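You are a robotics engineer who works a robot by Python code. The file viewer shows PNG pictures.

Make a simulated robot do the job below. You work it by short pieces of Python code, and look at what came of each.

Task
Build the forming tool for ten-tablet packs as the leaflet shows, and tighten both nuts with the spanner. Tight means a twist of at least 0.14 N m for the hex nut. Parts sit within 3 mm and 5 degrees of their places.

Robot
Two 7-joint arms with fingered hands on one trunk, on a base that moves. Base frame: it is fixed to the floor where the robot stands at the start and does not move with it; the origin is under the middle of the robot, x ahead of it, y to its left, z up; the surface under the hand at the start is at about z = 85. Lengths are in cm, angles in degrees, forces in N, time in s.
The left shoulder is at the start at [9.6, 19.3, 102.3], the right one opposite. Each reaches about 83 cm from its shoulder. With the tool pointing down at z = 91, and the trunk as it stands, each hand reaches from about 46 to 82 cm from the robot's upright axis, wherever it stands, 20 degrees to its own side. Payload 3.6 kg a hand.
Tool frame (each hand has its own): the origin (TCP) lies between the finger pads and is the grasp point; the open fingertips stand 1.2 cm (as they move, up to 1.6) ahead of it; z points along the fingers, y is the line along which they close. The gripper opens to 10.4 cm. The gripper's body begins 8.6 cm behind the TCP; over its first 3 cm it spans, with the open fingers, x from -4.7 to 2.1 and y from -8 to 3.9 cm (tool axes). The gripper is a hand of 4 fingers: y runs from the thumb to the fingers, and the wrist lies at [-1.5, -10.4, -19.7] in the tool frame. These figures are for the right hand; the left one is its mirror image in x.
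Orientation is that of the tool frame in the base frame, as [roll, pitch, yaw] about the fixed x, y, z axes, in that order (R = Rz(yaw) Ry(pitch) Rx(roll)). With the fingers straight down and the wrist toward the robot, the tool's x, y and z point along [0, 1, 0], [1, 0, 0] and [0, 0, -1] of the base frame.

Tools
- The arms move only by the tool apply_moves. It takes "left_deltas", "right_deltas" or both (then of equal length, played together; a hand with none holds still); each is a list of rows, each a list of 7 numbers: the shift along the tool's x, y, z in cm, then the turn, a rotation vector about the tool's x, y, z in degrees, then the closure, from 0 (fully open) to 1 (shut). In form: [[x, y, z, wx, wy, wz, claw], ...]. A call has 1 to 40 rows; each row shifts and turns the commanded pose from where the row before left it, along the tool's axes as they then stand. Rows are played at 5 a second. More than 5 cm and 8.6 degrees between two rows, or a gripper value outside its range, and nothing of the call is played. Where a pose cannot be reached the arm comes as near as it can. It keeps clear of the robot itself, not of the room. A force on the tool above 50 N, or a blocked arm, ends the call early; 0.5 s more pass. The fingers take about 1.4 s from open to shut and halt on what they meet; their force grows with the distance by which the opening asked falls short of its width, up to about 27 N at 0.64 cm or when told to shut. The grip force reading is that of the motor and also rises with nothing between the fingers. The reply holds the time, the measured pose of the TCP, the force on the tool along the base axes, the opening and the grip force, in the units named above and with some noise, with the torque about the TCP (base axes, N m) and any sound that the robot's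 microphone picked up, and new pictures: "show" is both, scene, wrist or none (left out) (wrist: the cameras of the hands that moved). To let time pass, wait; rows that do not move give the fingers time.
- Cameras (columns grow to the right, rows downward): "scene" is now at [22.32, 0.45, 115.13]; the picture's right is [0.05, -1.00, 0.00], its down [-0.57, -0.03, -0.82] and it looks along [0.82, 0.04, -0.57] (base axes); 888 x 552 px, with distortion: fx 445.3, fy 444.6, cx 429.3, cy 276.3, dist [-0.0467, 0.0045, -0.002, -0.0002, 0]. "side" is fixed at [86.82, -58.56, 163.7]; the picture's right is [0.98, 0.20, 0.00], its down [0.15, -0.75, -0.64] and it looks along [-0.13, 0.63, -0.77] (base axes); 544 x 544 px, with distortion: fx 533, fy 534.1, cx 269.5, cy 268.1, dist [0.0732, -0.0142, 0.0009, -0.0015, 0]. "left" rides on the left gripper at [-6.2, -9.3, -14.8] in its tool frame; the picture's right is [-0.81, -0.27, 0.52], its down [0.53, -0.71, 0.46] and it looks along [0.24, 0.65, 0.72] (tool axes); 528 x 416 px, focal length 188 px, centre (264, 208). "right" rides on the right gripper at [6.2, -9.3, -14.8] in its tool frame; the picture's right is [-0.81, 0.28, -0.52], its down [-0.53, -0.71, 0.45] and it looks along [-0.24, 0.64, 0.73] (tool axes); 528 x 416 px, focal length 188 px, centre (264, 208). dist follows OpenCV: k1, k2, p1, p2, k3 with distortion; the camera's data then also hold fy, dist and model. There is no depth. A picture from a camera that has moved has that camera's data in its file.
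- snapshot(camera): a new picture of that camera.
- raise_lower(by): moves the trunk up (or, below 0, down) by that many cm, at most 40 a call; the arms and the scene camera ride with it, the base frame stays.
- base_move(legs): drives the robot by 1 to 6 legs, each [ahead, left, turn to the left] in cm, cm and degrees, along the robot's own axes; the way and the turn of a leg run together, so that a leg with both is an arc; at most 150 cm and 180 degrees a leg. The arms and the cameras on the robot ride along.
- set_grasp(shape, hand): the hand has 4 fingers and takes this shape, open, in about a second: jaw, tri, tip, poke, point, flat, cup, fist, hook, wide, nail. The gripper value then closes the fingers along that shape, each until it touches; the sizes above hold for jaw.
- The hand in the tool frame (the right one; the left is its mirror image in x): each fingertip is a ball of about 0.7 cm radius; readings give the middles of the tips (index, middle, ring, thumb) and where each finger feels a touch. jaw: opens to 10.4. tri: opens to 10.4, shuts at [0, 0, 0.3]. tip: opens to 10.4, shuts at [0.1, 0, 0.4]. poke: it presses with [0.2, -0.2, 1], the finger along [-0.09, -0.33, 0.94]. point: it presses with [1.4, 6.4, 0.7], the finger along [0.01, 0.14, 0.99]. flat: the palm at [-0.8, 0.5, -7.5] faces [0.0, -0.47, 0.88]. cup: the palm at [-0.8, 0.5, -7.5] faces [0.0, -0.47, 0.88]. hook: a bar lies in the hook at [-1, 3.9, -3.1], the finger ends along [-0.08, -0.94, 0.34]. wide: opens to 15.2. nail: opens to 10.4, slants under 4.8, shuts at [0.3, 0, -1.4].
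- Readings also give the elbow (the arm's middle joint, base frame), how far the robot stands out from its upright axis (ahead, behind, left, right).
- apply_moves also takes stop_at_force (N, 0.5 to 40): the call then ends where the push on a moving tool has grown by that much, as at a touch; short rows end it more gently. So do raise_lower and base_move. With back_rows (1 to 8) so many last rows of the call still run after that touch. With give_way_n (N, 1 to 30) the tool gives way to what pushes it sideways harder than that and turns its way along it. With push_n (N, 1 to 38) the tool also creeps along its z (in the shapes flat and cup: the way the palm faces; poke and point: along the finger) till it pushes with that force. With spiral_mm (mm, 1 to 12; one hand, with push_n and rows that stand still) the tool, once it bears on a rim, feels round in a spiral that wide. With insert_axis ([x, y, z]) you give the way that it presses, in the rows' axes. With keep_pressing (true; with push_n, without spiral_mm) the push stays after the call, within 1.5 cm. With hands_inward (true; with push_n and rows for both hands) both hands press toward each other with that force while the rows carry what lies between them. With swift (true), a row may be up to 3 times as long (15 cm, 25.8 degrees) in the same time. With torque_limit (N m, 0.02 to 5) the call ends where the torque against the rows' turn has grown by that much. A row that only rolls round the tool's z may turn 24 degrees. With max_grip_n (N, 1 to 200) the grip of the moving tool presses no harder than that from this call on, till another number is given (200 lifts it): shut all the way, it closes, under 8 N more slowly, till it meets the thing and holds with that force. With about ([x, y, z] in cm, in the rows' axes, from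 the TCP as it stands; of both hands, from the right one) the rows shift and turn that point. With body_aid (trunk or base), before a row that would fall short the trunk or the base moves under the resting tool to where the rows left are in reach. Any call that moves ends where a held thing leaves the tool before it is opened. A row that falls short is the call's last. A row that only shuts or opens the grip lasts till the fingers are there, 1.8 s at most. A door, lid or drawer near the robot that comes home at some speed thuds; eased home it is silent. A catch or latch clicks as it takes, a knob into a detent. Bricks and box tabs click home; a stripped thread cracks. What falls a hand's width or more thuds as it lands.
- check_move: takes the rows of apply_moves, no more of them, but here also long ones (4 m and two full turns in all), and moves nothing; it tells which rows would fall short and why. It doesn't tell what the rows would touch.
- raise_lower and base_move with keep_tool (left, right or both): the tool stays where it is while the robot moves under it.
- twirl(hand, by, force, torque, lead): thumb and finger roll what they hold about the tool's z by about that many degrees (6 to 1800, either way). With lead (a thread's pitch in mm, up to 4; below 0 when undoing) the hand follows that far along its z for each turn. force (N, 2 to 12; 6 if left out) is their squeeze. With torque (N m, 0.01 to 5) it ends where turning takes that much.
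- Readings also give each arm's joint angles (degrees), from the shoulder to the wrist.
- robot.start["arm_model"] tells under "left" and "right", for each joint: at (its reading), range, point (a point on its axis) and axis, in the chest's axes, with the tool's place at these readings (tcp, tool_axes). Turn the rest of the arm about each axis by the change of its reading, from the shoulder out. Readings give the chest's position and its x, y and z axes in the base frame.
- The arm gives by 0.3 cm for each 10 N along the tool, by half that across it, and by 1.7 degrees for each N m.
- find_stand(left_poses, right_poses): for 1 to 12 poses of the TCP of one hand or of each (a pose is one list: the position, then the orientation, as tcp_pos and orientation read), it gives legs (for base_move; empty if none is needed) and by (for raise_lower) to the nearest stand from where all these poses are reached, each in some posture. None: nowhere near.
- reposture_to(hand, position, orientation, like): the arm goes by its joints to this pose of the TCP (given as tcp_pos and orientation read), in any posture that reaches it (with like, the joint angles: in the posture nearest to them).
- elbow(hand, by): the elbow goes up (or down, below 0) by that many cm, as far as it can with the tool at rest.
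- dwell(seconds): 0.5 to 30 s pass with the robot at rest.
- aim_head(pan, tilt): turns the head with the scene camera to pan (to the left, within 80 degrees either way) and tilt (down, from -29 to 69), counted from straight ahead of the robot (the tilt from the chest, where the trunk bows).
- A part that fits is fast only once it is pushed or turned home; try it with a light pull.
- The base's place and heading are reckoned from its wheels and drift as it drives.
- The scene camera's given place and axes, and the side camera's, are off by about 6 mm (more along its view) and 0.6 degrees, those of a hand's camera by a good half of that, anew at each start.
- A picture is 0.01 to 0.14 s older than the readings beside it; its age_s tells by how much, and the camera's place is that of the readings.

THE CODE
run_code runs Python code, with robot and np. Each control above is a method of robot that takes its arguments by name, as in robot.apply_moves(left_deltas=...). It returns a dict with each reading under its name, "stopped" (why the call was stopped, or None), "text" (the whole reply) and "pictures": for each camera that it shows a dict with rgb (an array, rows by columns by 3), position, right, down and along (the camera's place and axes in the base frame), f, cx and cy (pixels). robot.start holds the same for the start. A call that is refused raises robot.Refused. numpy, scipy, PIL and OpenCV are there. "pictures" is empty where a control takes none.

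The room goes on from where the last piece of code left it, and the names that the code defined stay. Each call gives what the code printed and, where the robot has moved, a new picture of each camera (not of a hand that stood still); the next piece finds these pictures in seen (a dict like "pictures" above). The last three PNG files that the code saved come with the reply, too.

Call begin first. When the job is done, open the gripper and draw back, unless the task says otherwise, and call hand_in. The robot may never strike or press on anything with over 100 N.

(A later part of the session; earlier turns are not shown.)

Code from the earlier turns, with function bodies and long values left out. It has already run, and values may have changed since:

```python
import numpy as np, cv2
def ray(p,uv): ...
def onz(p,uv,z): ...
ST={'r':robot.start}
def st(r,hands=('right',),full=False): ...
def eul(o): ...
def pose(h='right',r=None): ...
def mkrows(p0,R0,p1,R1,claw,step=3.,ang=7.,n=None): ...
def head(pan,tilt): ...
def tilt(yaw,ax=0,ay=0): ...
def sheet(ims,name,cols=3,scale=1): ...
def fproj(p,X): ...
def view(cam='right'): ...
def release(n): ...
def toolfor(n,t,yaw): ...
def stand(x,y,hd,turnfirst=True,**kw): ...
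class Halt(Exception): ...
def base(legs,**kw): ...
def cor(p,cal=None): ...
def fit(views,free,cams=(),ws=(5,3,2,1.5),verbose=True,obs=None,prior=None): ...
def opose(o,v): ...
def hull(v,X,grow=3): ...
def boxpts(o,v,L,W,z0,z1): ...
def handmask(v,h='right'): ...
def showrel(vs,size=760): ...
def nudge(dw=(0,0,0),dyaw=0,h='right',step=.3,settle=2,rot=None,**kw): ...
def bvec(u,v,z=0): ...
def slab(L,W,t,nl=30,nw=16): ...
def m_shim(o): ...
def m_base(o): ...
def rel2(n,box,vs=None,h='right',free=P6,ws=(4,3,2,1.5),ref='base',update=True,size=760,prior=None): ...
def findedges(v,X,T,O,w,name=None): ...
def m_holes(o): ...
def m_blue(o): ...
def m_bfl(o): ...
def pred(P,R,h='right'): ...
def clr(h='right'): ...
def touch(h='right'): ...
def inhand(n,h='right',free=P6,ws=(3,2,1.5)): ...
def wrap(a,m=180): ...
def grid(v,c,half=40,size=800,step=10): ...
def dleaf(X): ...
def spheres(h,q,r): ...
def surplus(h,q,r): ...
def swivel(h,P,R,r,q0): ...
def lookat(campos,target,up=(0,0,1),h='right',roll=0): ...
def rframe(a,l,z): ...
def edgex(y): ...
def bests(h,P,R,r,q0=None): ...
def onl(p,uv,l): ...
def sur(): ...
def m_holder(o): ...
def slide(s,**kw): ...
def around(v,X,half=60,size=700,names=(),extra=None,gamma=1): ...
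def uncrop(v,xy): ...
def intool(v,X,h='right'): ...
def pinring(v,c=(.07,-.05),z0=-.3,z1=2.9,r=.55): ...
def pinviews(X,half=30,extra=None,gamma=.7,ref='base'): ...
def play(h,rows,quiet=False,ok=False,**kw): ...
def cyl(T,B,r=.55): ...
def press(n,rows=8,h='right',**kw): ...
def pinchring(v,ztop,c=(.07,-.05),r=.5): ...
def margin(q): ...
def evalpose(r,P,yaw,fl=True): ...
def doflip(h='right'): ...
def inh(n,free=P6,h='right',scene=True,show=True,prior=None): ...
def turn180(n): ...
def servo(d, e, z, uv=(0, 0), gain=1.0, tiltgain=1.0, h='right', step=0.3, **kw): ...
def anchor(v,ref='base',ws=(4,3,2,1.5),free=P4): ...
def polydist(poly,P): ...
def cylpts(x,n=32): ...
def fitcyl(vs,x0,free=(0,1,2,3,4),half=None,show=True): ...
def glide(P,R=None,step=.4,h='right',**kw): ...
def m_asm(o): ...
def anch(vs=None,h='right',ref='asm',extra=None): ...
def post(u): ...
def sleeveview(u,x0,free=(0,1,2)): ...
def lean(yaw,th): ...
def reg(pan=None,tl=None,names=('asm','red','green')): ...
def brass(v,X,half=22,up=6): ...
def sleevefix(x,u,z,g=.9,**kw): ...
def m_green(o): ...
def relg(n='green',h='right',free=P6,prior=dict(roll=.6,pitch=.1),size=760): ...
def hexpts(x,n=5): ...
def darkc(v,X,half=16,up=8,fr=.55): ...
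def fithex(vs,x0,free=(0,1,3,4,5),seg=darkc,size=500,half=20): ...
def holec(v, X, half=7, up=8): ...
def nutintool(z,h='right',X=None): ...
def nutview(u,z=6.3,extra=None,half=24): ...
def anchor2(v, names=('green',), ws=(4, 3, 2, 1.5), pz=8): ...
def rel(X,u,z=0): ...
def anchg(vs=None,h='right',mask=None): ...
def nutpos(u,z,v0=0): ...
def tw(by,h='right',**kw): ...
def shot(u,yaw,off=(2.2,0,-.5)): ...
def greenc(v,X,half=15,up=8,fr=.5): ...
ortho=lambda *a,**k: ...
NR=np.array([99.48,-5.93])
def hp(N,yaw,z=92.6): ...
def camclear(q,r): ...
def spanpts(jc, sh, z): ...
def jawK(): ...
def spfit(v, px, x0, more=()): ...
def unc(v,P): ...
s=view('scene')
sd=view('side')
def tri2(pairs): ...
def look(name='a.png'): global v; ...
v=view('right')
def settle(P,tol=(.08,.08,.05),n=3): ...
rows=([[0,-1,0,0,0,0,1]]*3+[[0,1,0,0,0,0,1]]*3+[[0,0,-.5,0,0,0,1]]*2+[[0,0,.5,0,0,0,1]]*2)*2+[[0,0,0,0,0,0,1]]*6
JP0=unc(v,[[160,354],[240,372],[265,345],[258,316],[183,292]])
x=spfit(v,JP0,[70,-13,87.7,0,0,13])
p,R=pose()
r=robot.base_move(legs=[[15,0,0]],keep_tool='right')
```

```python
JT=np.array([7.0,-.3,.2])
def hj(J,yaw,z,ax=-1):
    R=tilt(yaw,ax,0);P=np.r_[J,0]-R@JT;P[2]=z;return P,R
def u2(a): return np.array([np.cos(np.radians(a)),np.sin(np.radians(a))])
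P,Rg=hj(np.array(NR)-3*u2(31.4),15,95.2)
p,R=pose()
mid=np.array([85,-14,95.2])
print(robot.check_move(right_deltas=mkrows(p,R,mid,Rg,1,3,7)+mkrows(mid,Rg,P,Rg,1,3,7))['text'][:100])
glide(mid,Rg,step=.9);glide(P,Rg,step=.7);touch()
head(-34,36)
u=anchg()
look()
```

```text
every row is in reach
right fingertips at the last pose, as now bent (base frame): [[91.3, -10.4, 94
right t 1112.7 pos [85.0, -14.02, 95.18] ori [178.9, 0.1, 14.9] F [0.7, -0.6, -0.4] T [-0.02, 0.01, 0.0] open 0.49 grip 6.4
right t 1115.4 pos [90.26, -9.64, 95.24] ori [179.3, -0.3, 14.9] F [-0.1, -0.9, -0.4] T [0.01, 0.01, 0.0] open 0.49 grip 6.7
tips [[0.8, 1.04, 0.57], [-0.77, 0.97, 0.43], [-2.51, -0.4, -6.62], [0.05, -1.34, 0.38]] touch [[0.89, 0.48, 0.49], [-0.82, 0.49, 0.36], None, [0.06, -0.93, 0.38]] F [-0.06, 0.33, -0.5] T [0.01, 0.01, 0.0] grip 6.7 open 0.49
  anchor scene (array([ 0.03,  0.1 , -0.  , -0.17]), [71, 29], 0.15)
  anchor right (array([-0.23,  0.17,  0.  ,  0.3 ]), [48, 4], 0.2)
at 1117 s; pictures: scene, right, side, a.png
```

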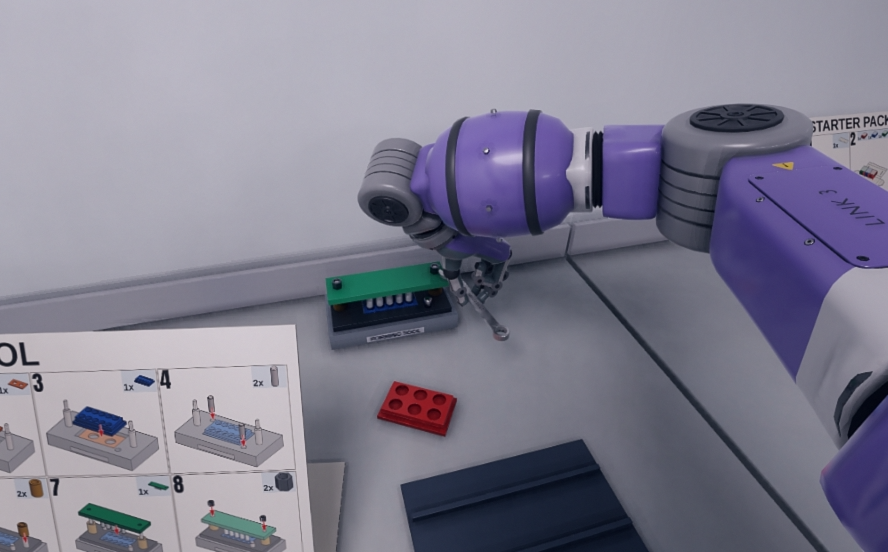

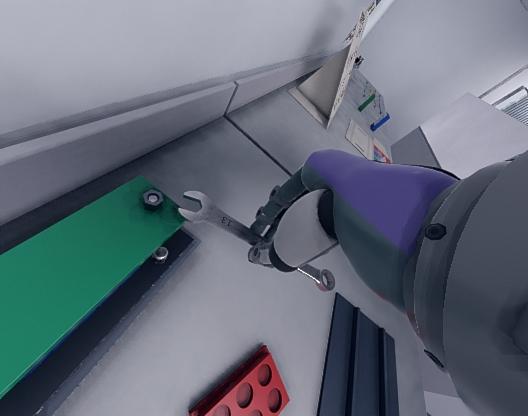

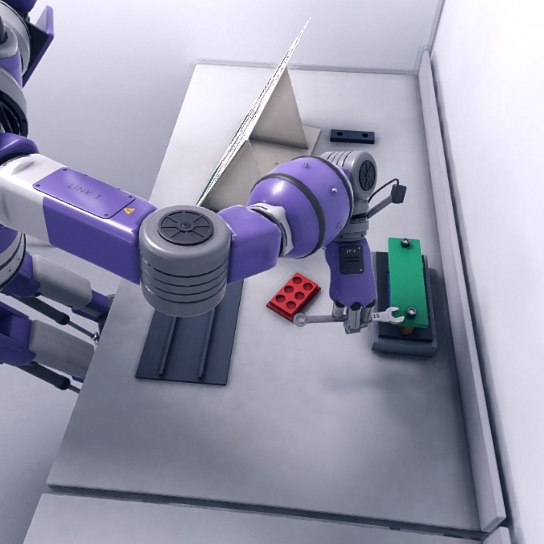

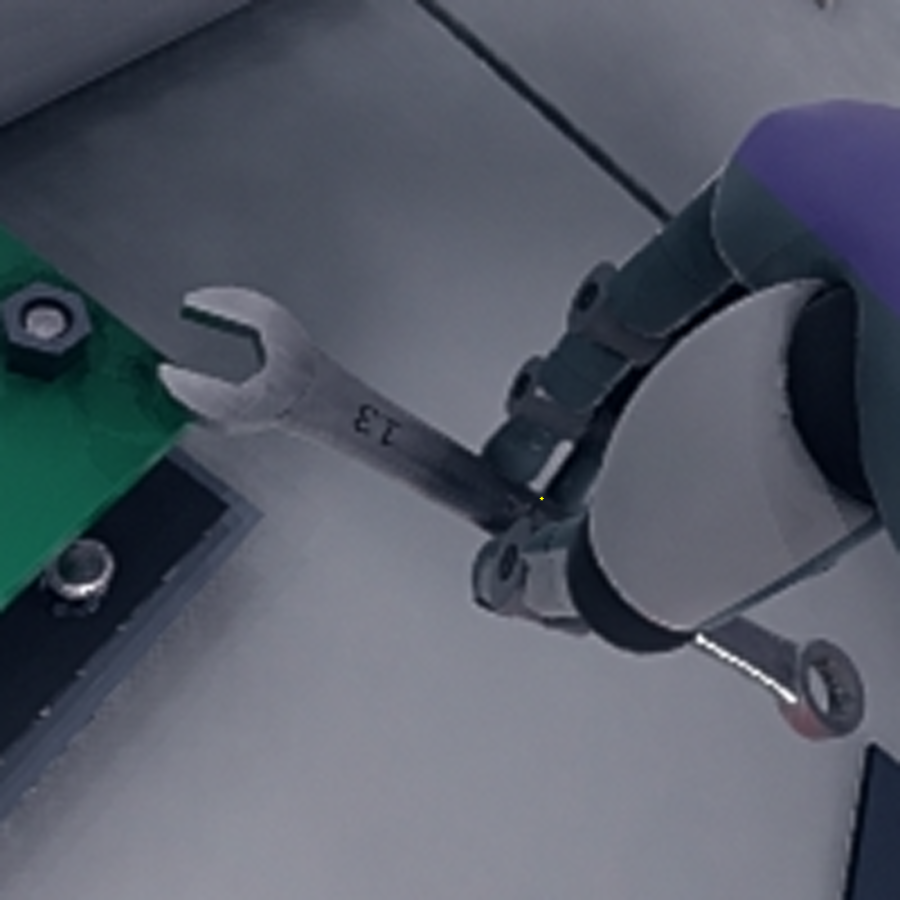

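```python
def three(X,name='a.png',hh=(32,20,20)):
    global v,sd,s
    v=view('right');sd=view('side');s=view('scene')
    ims=[around(w,np.array(X),half=h_,size=640,extra=np.array([[0,0,0.]])+np.array(X)*1,gamma=g) for w,h_,g in zip((v,sd,s),hh,(.7,1,.6))]
    sheet(ims,name,3)
three(np.r_[np.array(NR)-1.5*u2(31.4),94.2])
print(type(u),u.keys())
```

```text
Traceback (most recent call last):
  File "code222", line 7, in <module>
    print(type(u),u.keys())
                  ^^^^^^
AttributeError: 'list' object has no attribute 'keys'
at 1117 s; pictures: a.png
```

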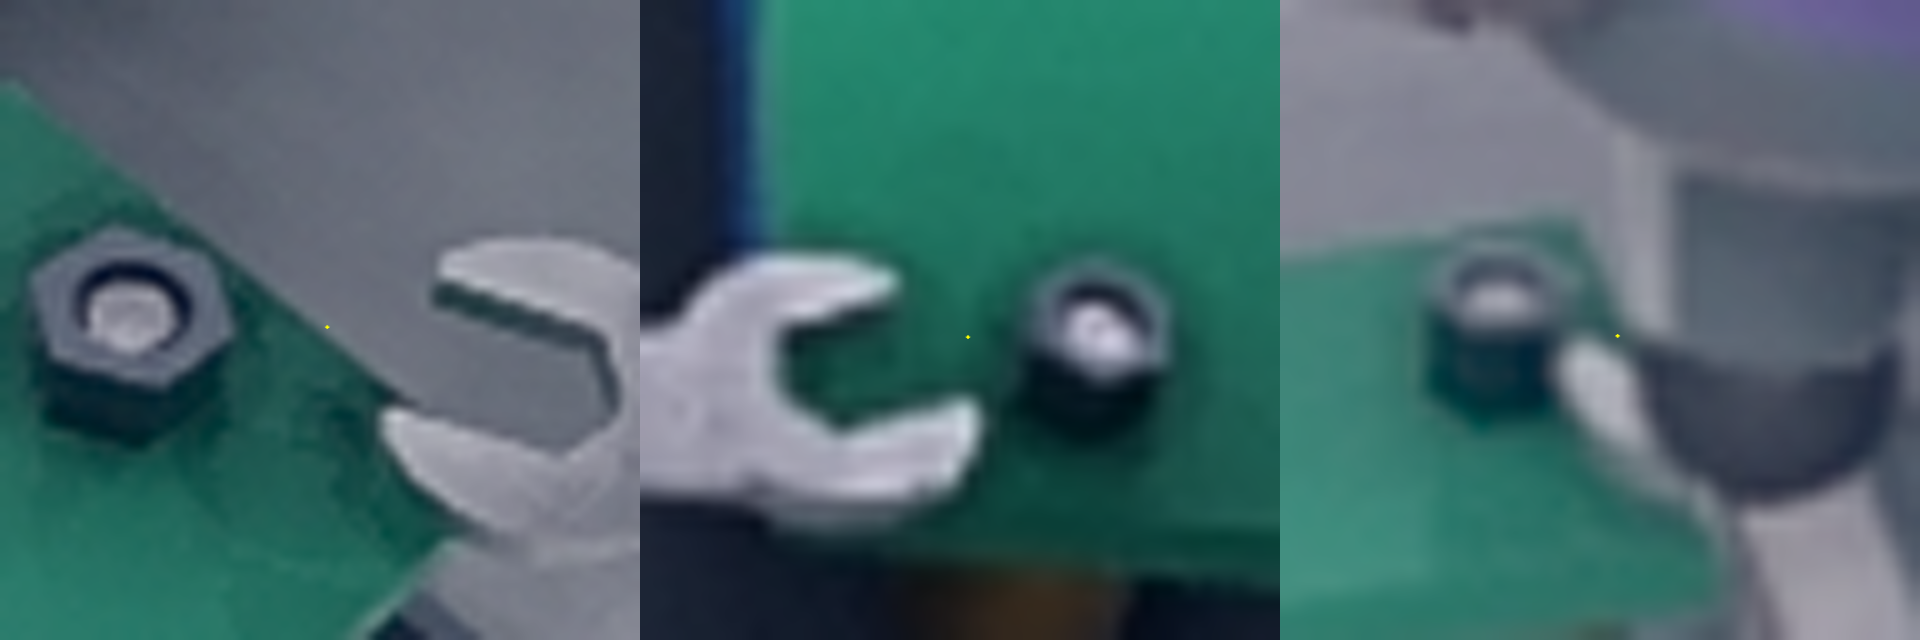

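```python
ZN=93.92
def relray(w,q,qn,N):
    # ray through pixel q, camera shifted so that the nut's top centre N projects at qn
    o,d=ray(cor(w),q);o2,d2=ray(cor(w),qn);d2=d2/np.linalg.norm(d2)
    sh=(N-o2)-d2*np.dot(N-o2,d2);return o+sh,d/np.linalg.norm(d)
def cross(rs):
    M=np.zeros((3,3));b=np.zeros(3)
    for o,d in rs: Pm=np.eye(3)-np.outer(d,d);M+=Pm;b+=Pm@o
    return np.linalg.solve(M,b)
def onplane(r,z): o,d=r;return o+d*(z-o[2])/d[2]
N3=np.r_[NR,ZN]
H=unc(v,[(28,285),(115,226),(205,250),(236,330),(158,387),(55,362)])
Hw=np.array([onz(cor(v),q,ZN) for q in H]);c=Hw.mean(0);qn=fproj(cor(v),c[None])[0]
print('nut',c,'r',np.linalg.norm(Hw-c,axis=1).round(2),'corner dirs mod60',(np.degrees(np.arctan2(*(Hw-c)[:,1::-1].T))%60).round(1))
Jh=unc(v,[(385,411),(562,452),(622,400),(602,335),(440,275)]);Js=unc(sd,[(255,280),(142,322),(135,385),(203,432),(335,403)]);qs=unc(sd,[(458,316)])[0]
JW=np.array([cross([relray(v,a,qn,N3),relray(sd,b,qs,N3)]) for a,b in zip(Jh,Js)]);print(JW-N3)
z=JW[:,2].mean();JW=np.array([onplane(relray(v,a,qn,N3),z) for a in Jh]);print(JW-N3)
print('dirs',np.degrees(np.arctan2(*(JW[0]-JW[1])[1::-1])),np.degrees(np.arctan2(*(JW[4]-JW[3])[1::-1])),'width',np.linalg.norm(JW[1]-JW[3]))
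print(pose()[0])
```

```text
nut [99.28 -5.84 93.92] r [0.74 0.76 0.78 0.75 0.76 0.77] corner dirs mod60 [39.1 30.  38.3 36.  32.  35.4]
[[-2.08 -0.49  0.69]
 [-3.19 -1.28  0.75]
 [-3.18 -2.04  0.75]
 [-2.55 -2.43  0.67]
 [-1.29 -1.78  0.61]]
[[-2.07 -0.48  0.7 ]
 [-3.22 -1.31  0.7 ]
 [-3.18 -2.07  0.7 ]
 [-2.62 -2.41  0.7 ]
 [-1.38 -1.73  0.7 ]]
dirs 35.76330781759355 28.6943402378665 width 1.2549715734860802
[90.26 -9.63 95.23]
at 1117 s; pictures: none, as the robot has not moved
```

```python
p,R=pose();J=p+R@JT
R1=eul([0,0,1.7])@R
P=J+np.r_[1.0*u2(32.5),0]-R1@JT;P[2]=94.12
glide(P,R1,step=.2,stop_at_force=3,ok=True);touch()
def duo(N,name='a.png',off=1.0,ang=32):
    global v,sd
    v=view('right');sd=view('side');X=np.r_[np.array(N)-off*u2(ang),93.9]
    ims=[around(w,X,half=h_,size=800,extra=np.array([X+[0,0,-100]]),gamma=g) for w,h_,g in zip((v,sd),(32,20),(.7,1))]
    sheet(ims,name,2)
duo(NR)
```

```text
right t 1118.8 pos [90.98, -9.35, 94.14] ori [179.4, -0.2, 16.5] F [0.7, -0.4, 0.0] T [0.0, 0.0, 0.0] open 0.49 grip 6.3
tips [[0.8, 1.04, 0.57], [-0.77, 0.97, 0.43], [-2.51, -0.4, -6.62], [0.05, -1.34, 0.38]] touch [[0.93, 0.54, 0.51], [-0.84, 0.55, 0.42], None, [0.0, -0.82, 0.35]] F [-0.4, -0.26, -0.91] T [0.0, 0.0, 0.0] grip 6.3 open 0.49
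at 1119 s; pictures: scene, right, side, a.png
```

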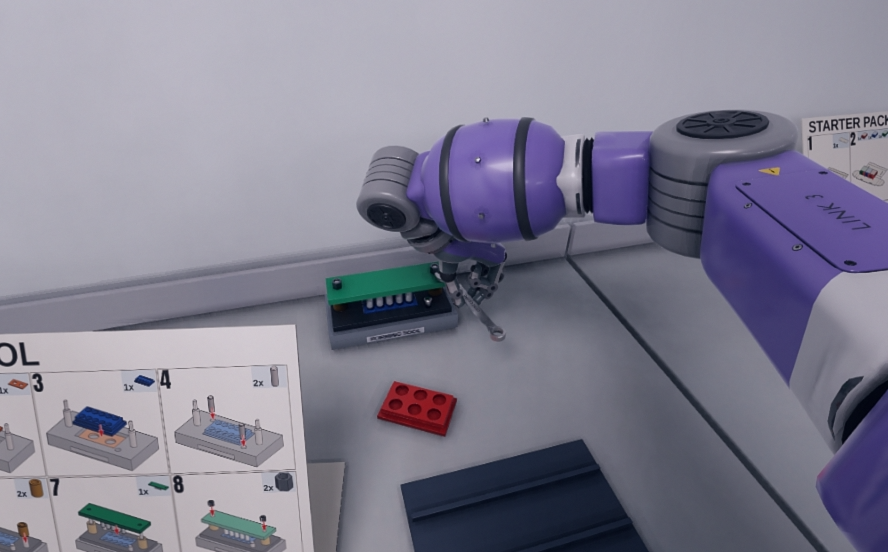

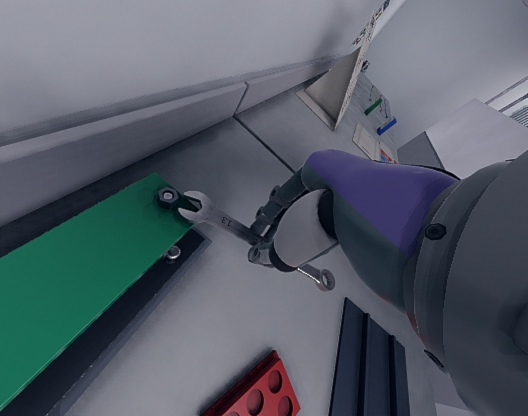

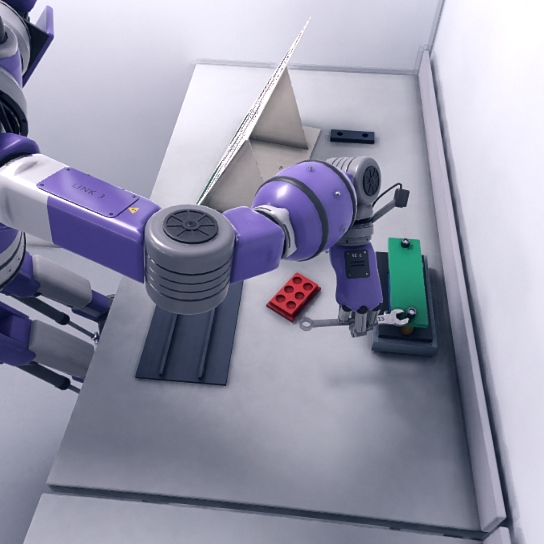

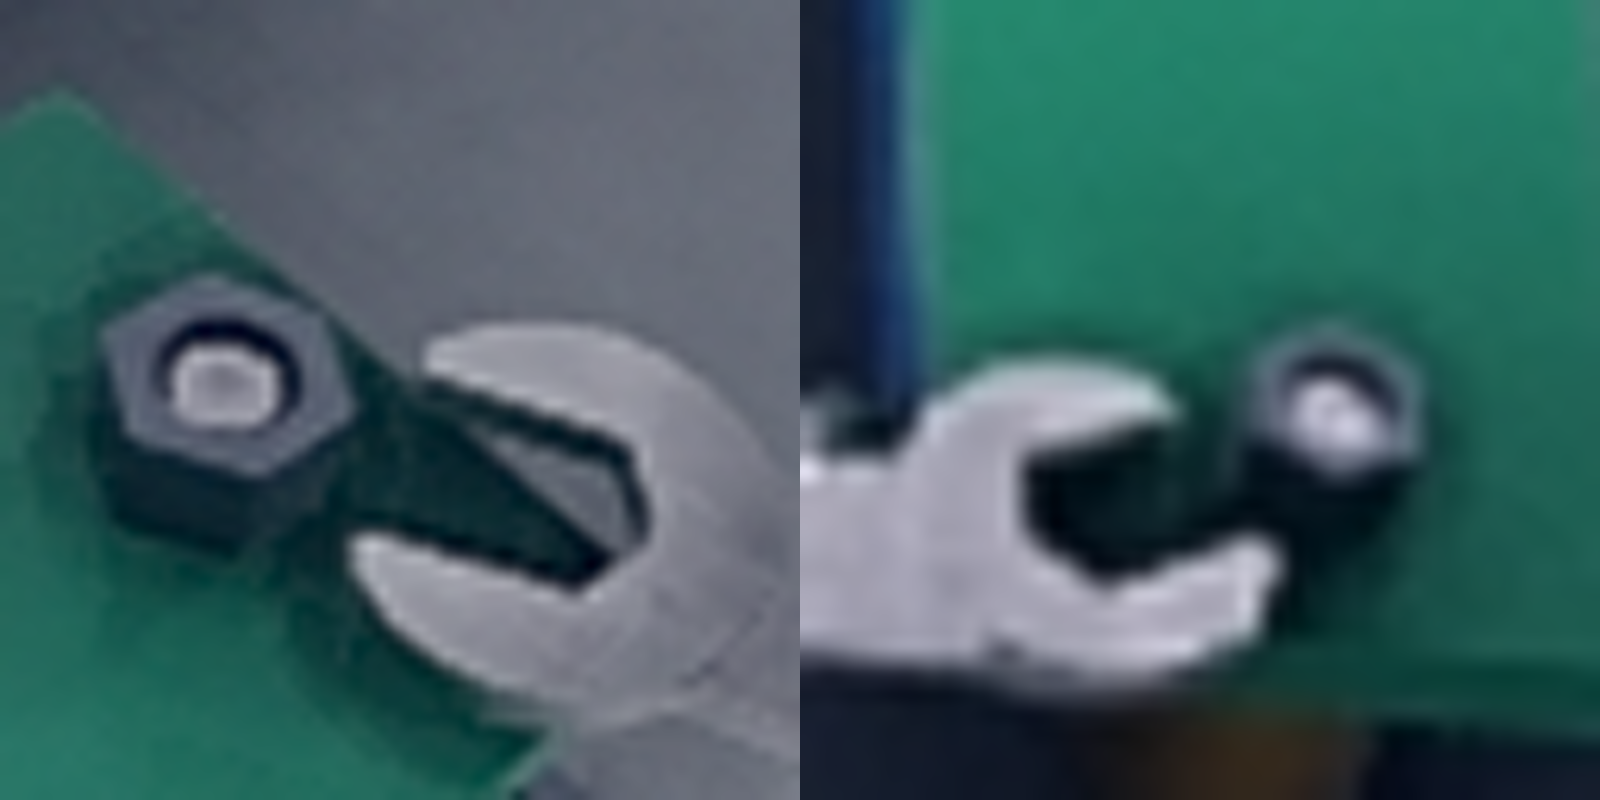

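```python
def meas(N,hexpx,jh,js,qs):
    N3=np.r_[N,ZN]
    Hw=np.array([onz(cor(v),q,ZN) for q in unc(v,hexpx)]);c=Hw.mean(0);qn=fproj(cor(v),c[None])[0]
    a=np.degrees(np.arctan2(*(Hw-c)[:,1::-1].T));am=np.degrees(np.angle(np.exp(6j*np.radians(a)).mean()))/6%60
    print('nut seen at',c.round(2),'corner dir',am.round(1))
    Jh=unc(v,jh);Js=unc(sd,js);qs=unc(sd,[qs])[0]
    JW=np.array([cross([relray(v,a,qn,N3),relray(sd,b,qs,N3)]) for a,b in zip(Jh,Js)]);print('z rel',(JW-N3)[:,2].round(2))
    z=JW[:,2].mean();JW=np.array([onplane(relray(v,a,qn,N3),z) for a in Jh])-N3
    d1=np.degrees(np.arctan2(*(JW[0]-JW[1])[1::-1]));d2=np.degrees(np.arctan2(*(JW[4]-JW[3])[1::-1]));jd=(d1+d2)/2
    k=np.round((jd-am)/60);nd=am+60*k;Rn=np.array([u2(nd),u2(nd+90)])
    print('jaw dir',d1.round(1),d2.round(1),'nut dir',nd.round(1));print('jaw corners along/left of nut axis\n',(JW[:,:2]@Rn.T).round(2))
    return JW,jd,nd
JW,jd,nd=meas(NR,[(99,335),(210,274),(322,313),(356,412),(256,476),(130,441)],[(350,537),(582,595),(652,528),(630,441),(425,365)],[(378,410),(228,450),(222,522),(306,586),(470,545)],(537,397))
```

```text
nut seen at [99.46 -5.79 93.92] corner dir 32.8
z rel [-0.48 -0.29 -0.26 -0.35 -0.4 ]
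jaw dir 36.2 30.4 nut dir 32.8
jaw corners along/left of nut axis
 [[-0.98  0.68]
 [-2.47  0.59]
 [-2.8  -0.08]
 [-2.5  -0.72]
 [-1.07 -0.78]]
at 1119 s; pictures: none, as the robot has not moved
```

```python
r=nudge(np.r_[1.1*u2(32.8)+.06*u2(122.8),0],step=.1,stop_at_force=2.5,ok=True);touch()
duo(NR,off=.5)
```

```text
right t 1121.8 pos [92.1, -8.56, 94.06] ori [179.4, -0.2, 16.5] F [0.4, 0.1, -1.4] T [0.0, 0.03, -0.02] open 0.49 grip 6.3
tips [[0.8, 1.04, 0.57], [-0.77, 0.97, 0.43], [-2.51, -0.4, -6.62], [0.05, -1.34, 0.38]] touch [[0.94, 0.46, 0.54], [-0.76, 0.54, 0.47], None, [0.08, -0.9, 0.41]] F [-0.1, -0.13, -1.17] T [0.0, 0.03, -0.02] grip 6.3 open 0.49
at 1122 s; pictures: scene, right, side, a.png
```

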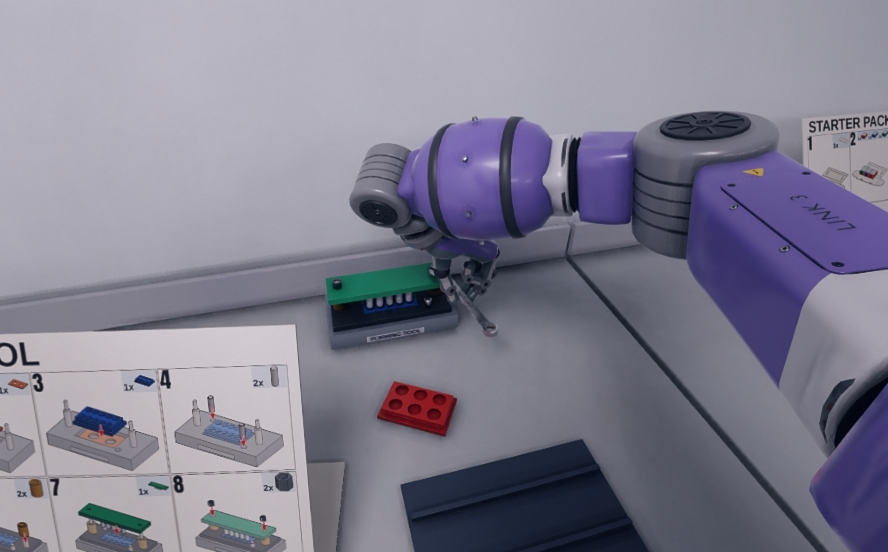

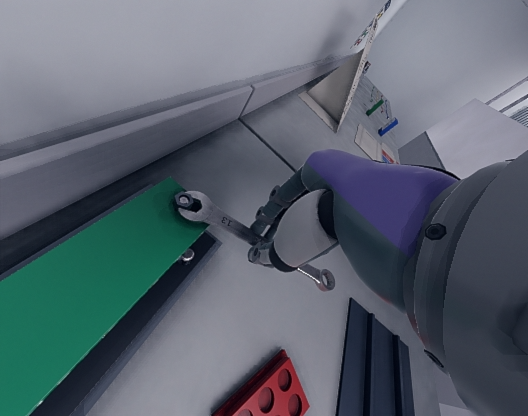

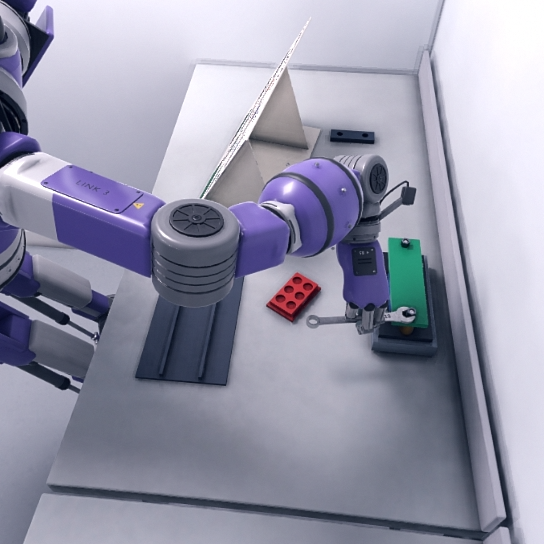

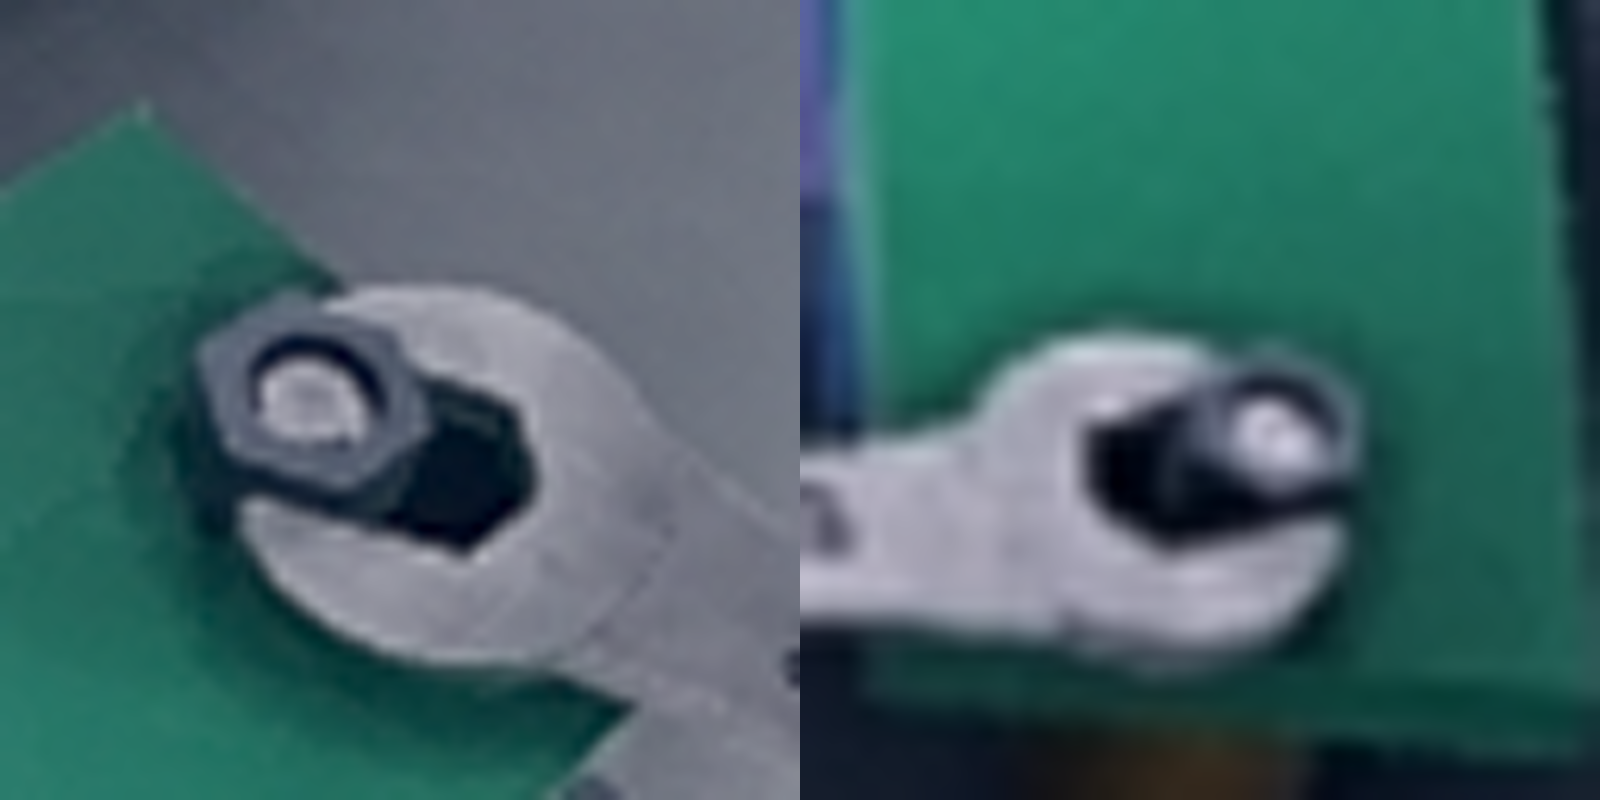

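```python
r=nudge(np.r_[.68*u2(32.8),0],step=.08,stop_at_force=2.5,ok=True);touch()
duo(NR,off=.2)
```

```text
right t 1124.5 pos [92.49, -8.23, 94.21] ori [179.2, -0.1, 16.5] F [-0.7, 0.3, -0.5] T [-0.02, 0.01, -0.02] open 0.6 grip 6.5
tips [[1.01, 1.08, 0.36], [-0.92, 1.12, 0.4], [-2.51, -0.4, -6.62], [-0.08, -1.3, 0.19]] touch [[1.11, 0.54, 0.34], [-0.88, 0.6, 0.4], None, [0.0, -0.76, 0.38]] F [-0.14, -0.04, -0.91] T [-0.02, 0.01, -0.02] grip 6.5 open 0.6
at 1124 s; pictures: scene, right, side, a.png
```

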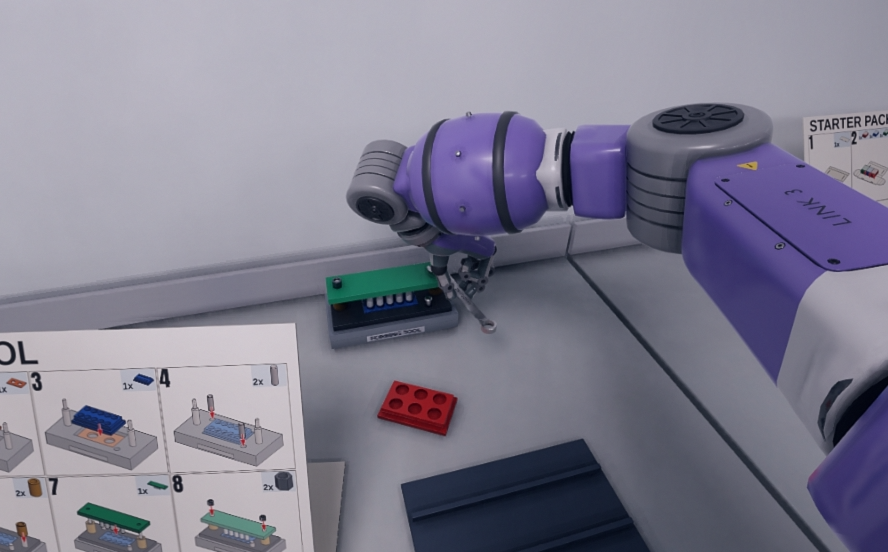

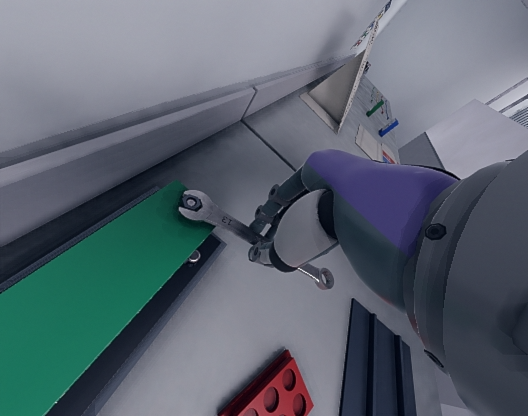

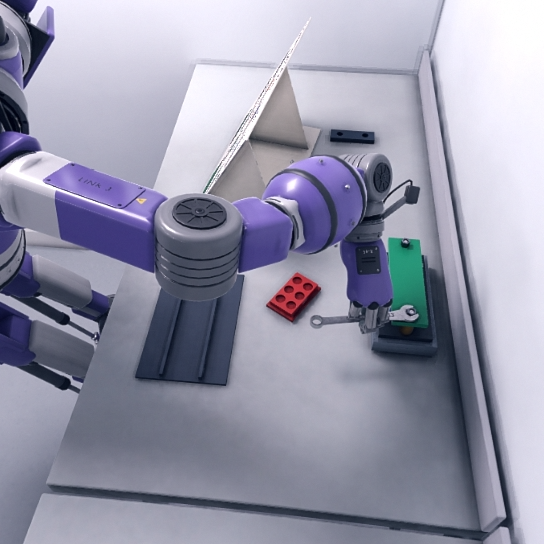

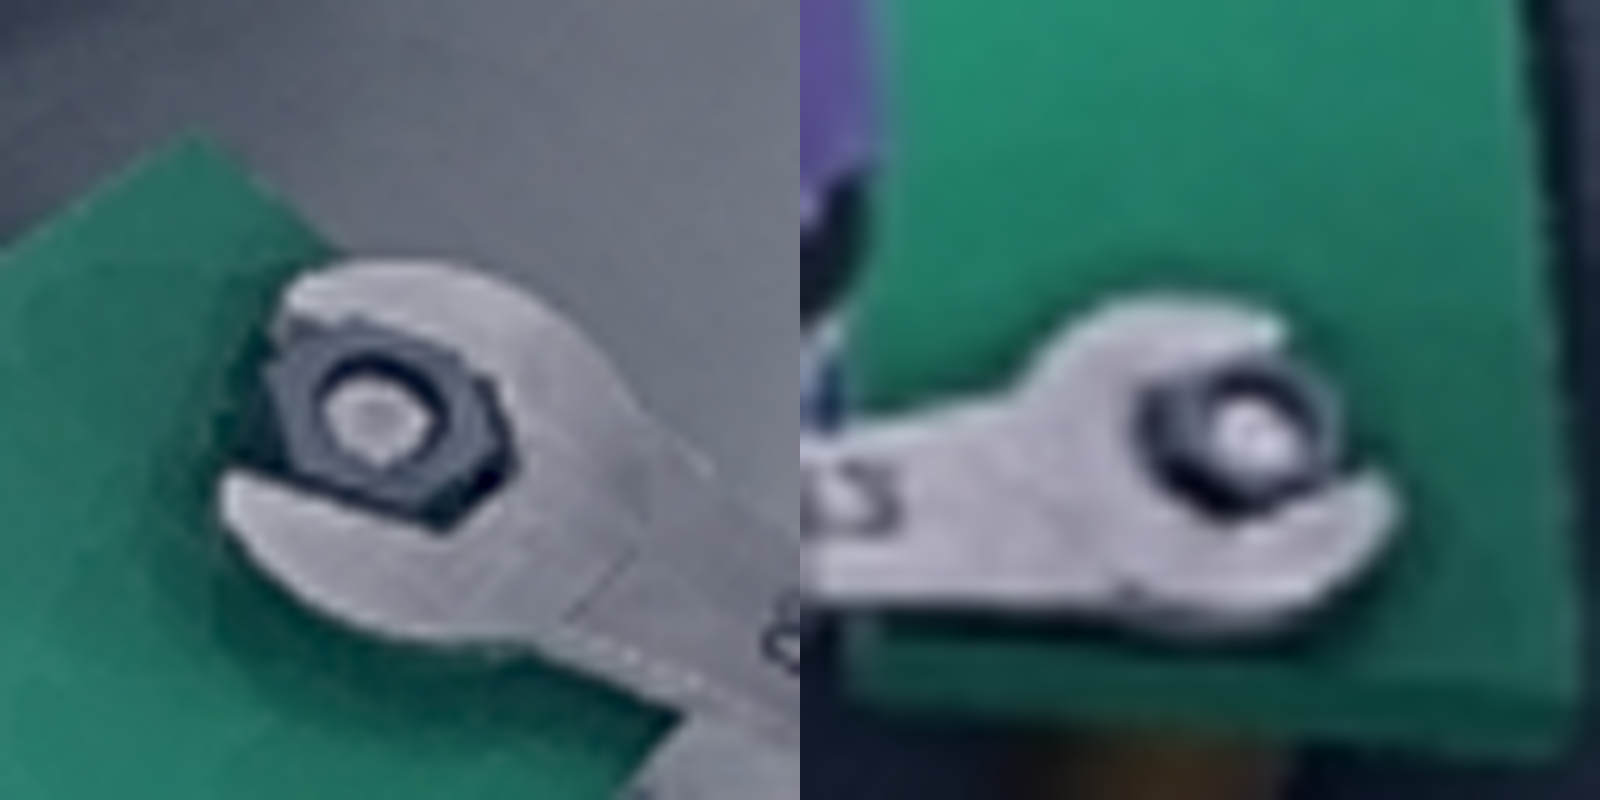

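```python
r=nudge(np.r_[.14*u2(32.8),-.15],step=.08,stop_at_force=2.5,ok=True);touch()
def FT(n=3,dw=1.0):
    Fs=[];Ts=[]
    for i in range(n):
        r=robot.dwell(seconds=dw/n if dw/n>=.5 else .5);ST['r']=r
        Fs.append(r.get('right_mean force',r['right_force']));Ts.append(r['right_ft_torque'])
    return np.mean(Fs,0),np.mean(Ts,0)
F0,T0=FT(4);print('baseline',F0,T0)
AB=np.array([7.22,-.35,.3])
def tq(F,T):
    p,R=pose();rr=-(R@AB)/100;F=F-F0*[1,1,0]
    return T[2]-T0[2]+rr[0]*F[1]-rr[1]*F[0]
LOG=[]
def turn(d,n=2,per=.5):
    k=max(1,int(np.ceil(abs(d)/per)))
    r=play('right',[[0,0,0,0,0,d/k,1]]*k,about=list(AB),ok=True,quiet=True)
    F,T=FT(n);r=ST['r'];p,R=pose();t=tq(F,T)
    LOG.append((r['right_orientation'][2],t))
    print('yaw',r['right_orientation'][2],'pos',p,'F tool',(R.T@(F-F0*[1,1,0])).round(2),'Tz',T[2].round(3),'torque %.3f'%t,'touch',r.get('right_touch'))
    return t
for i in range(3):
    if turn(1.5)>.1: break
duo(NR,off=.2)
```

```text
right t 1125.7 pos [92.7, -8.25, 94.01] ori [179.4, 0.0, 16.6] F [-0.3, -0.1, -1.0] T [0.01, -0.03, 0.0] open 0.58 grip 6.7
tips [[0.94, 1.16, 0.47], [-0.92, 1.12, 0.4], [-2.51, -0.4, -6.62], [-0.08, -1.3, 0.19]] touch [[0.93, 0.62, 0.55], [-0.84, 0.57, 0.41], None, [-0.03, -0.77, 0.37]] F [-0.16, -0.01, -0.32] T [0.01, -0.03, 0.0] grip 6.7 open 0.58
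baseline [-0.16  0.07 -0.83] [ 0.    0.   -0.01]
yaw 15.4 pos [92.64 -8.08 94.01] F tool [0.28 0.38 0.84] Tz 0.01 torque 0.047 touch [[0.9, 0.44, 0.45], [-0.93, 0.51, 0.4], None, [-0.05, -0.75, 0.47]]
yaw 14.0 pos [92.66 -7.91 93.9 ] F tool [0.6  0.79 0.81] Tz -0.03 torque 0.037 touch [[0.82, 0.61, 0.46], [-0.87, 0.45, 0.42], None, [0.06, -0.84, 0.36]]
yaw 12.4 pos [92.62 -7.69 93.75] F tool [-0.06  2.03  0.73] Tz -0.02 torque 0.135 touch [[0.81, 0.56, 0.36], [-0.86, 0.51, 0.44], None, [0.02, -0.81, 0.26]]
at 1133 s; pictures: scene, right, side, a.png
```

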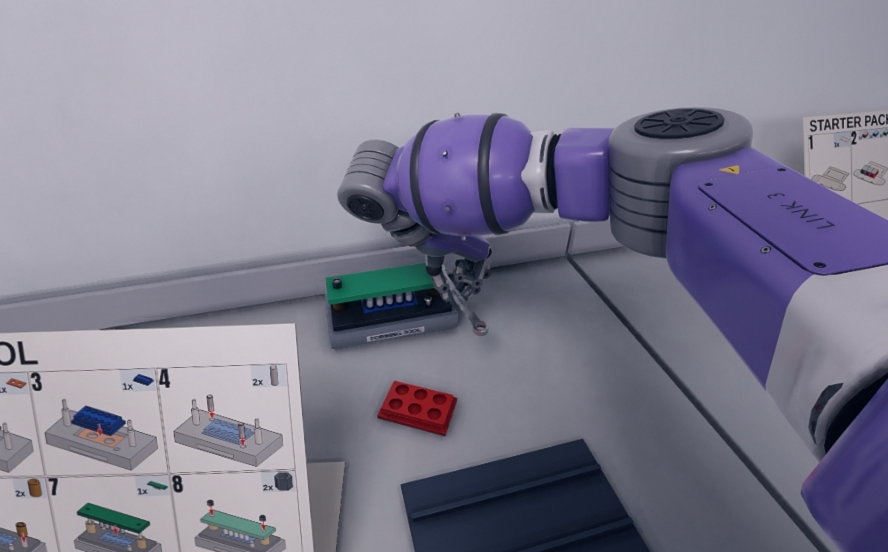

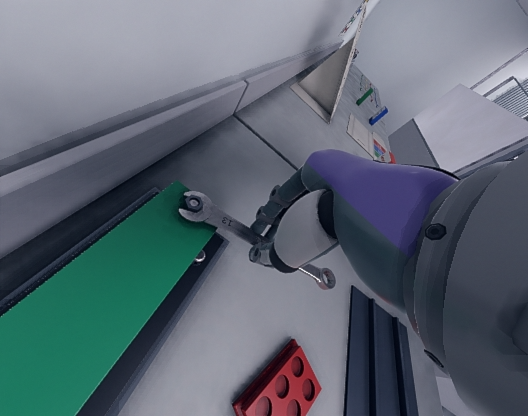

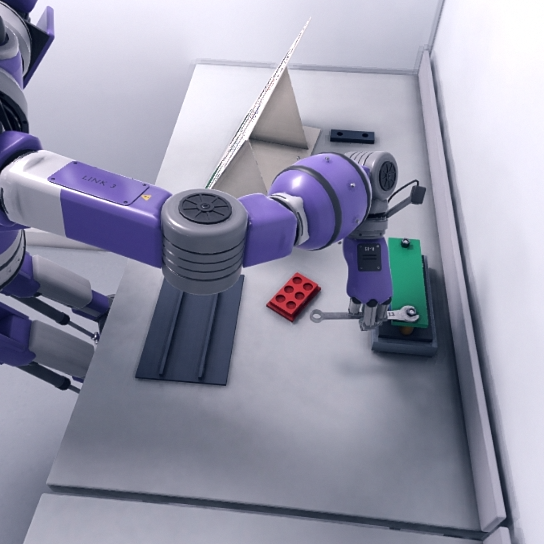

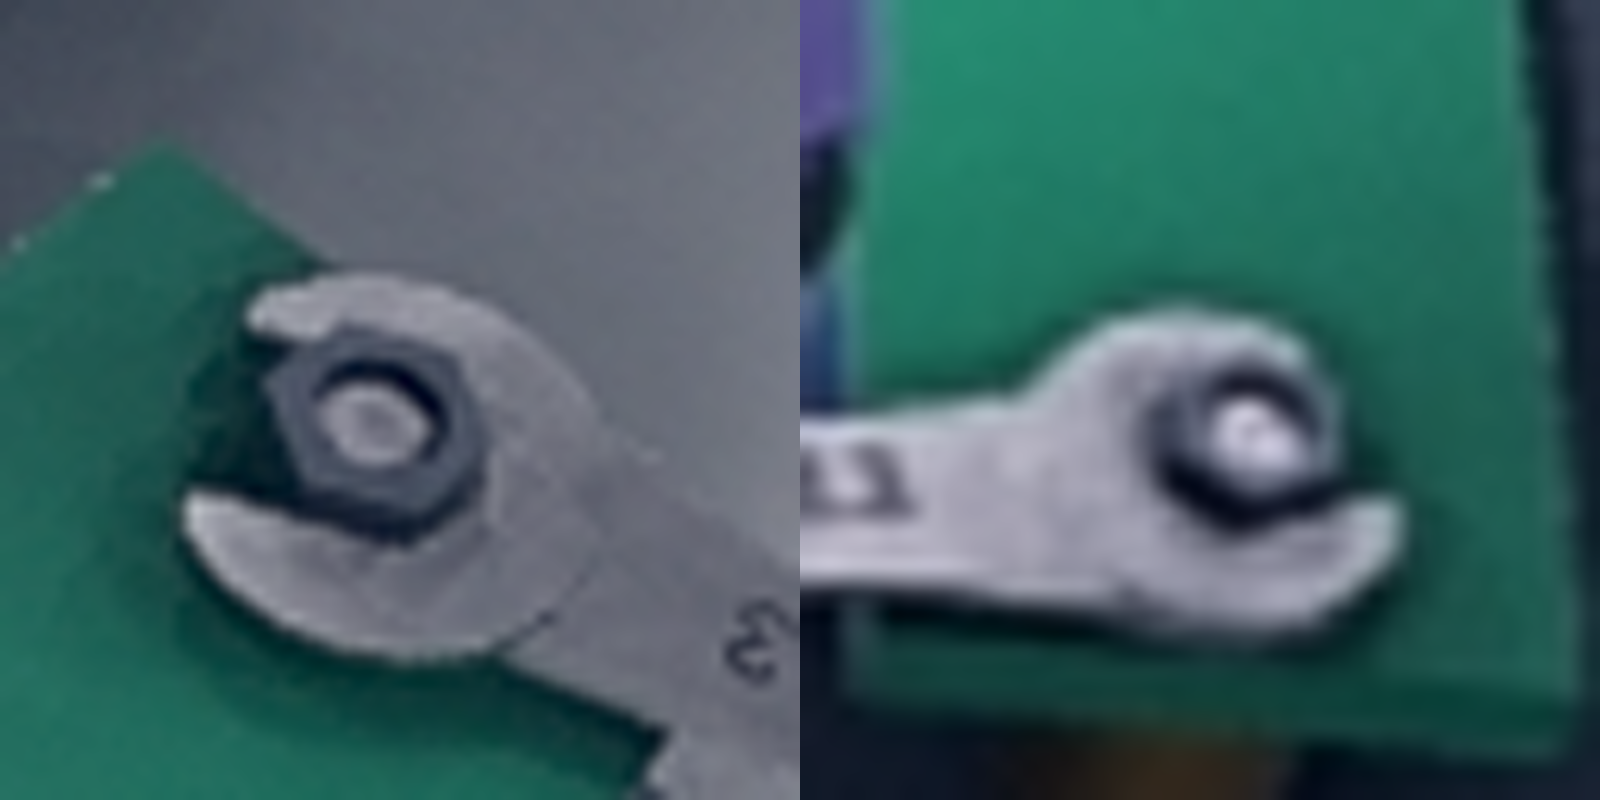

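```python
v_a=v
play('right',[[0,0,-.07,0,0,0,1]]*2,quiet=True,ok=True)
for i in range(4):
    if turn(.7,n=3)>.2: break
duo(NR,off=.2);print(ST['r']['right_elbow'],ST['r']['right_joint angles'])
```

```text
yaw 11.4 pos [92.38 -7.54 94.06] F tool [1.25 1.69 0.82] Tz 0.003 torque 0.138 touch [[0.79, 0.63, 0.42], [-0.88, 0.64, 0.4], None, [-0.02, -0.79, 0.34]]
yaw 10.7 pos [92.44 -7.59 94.04] F tool [0.17 1.57 1.15] Tz -0.013 torque 0.110 touch [[0.81, 0.56, 0.46], [-0.88, 0.66, 0.37], None, [-0.01, -0.8, 0.31]]
yaw 10.3 pos [92.49 -7.51 93.93] F tool [1.18 2.07 1.04] Tz -0.033 torque 0.129 touch [[0.79, 0.56, 0.38], [-0.9, 0.61, 0.37], None, [0.03, -0.78, 0.29]]
yaw 9.2 pos [92.47 -7.47 94.12] F tool [0.56 2.14 0.75] Tz -0.003 torque 0.161 touch [[0.78, 0.57, 0.43], [-0.87, 0.58, 0.41], None, [0.04, -0.75, 0.27]]
[71.38, -18.95, 119.77] [111.3, 40.1, -100.6, 71.9, 66.5, -106.2, 137.1]
at 1143 s; pictures: scene, right, side, a.png
```

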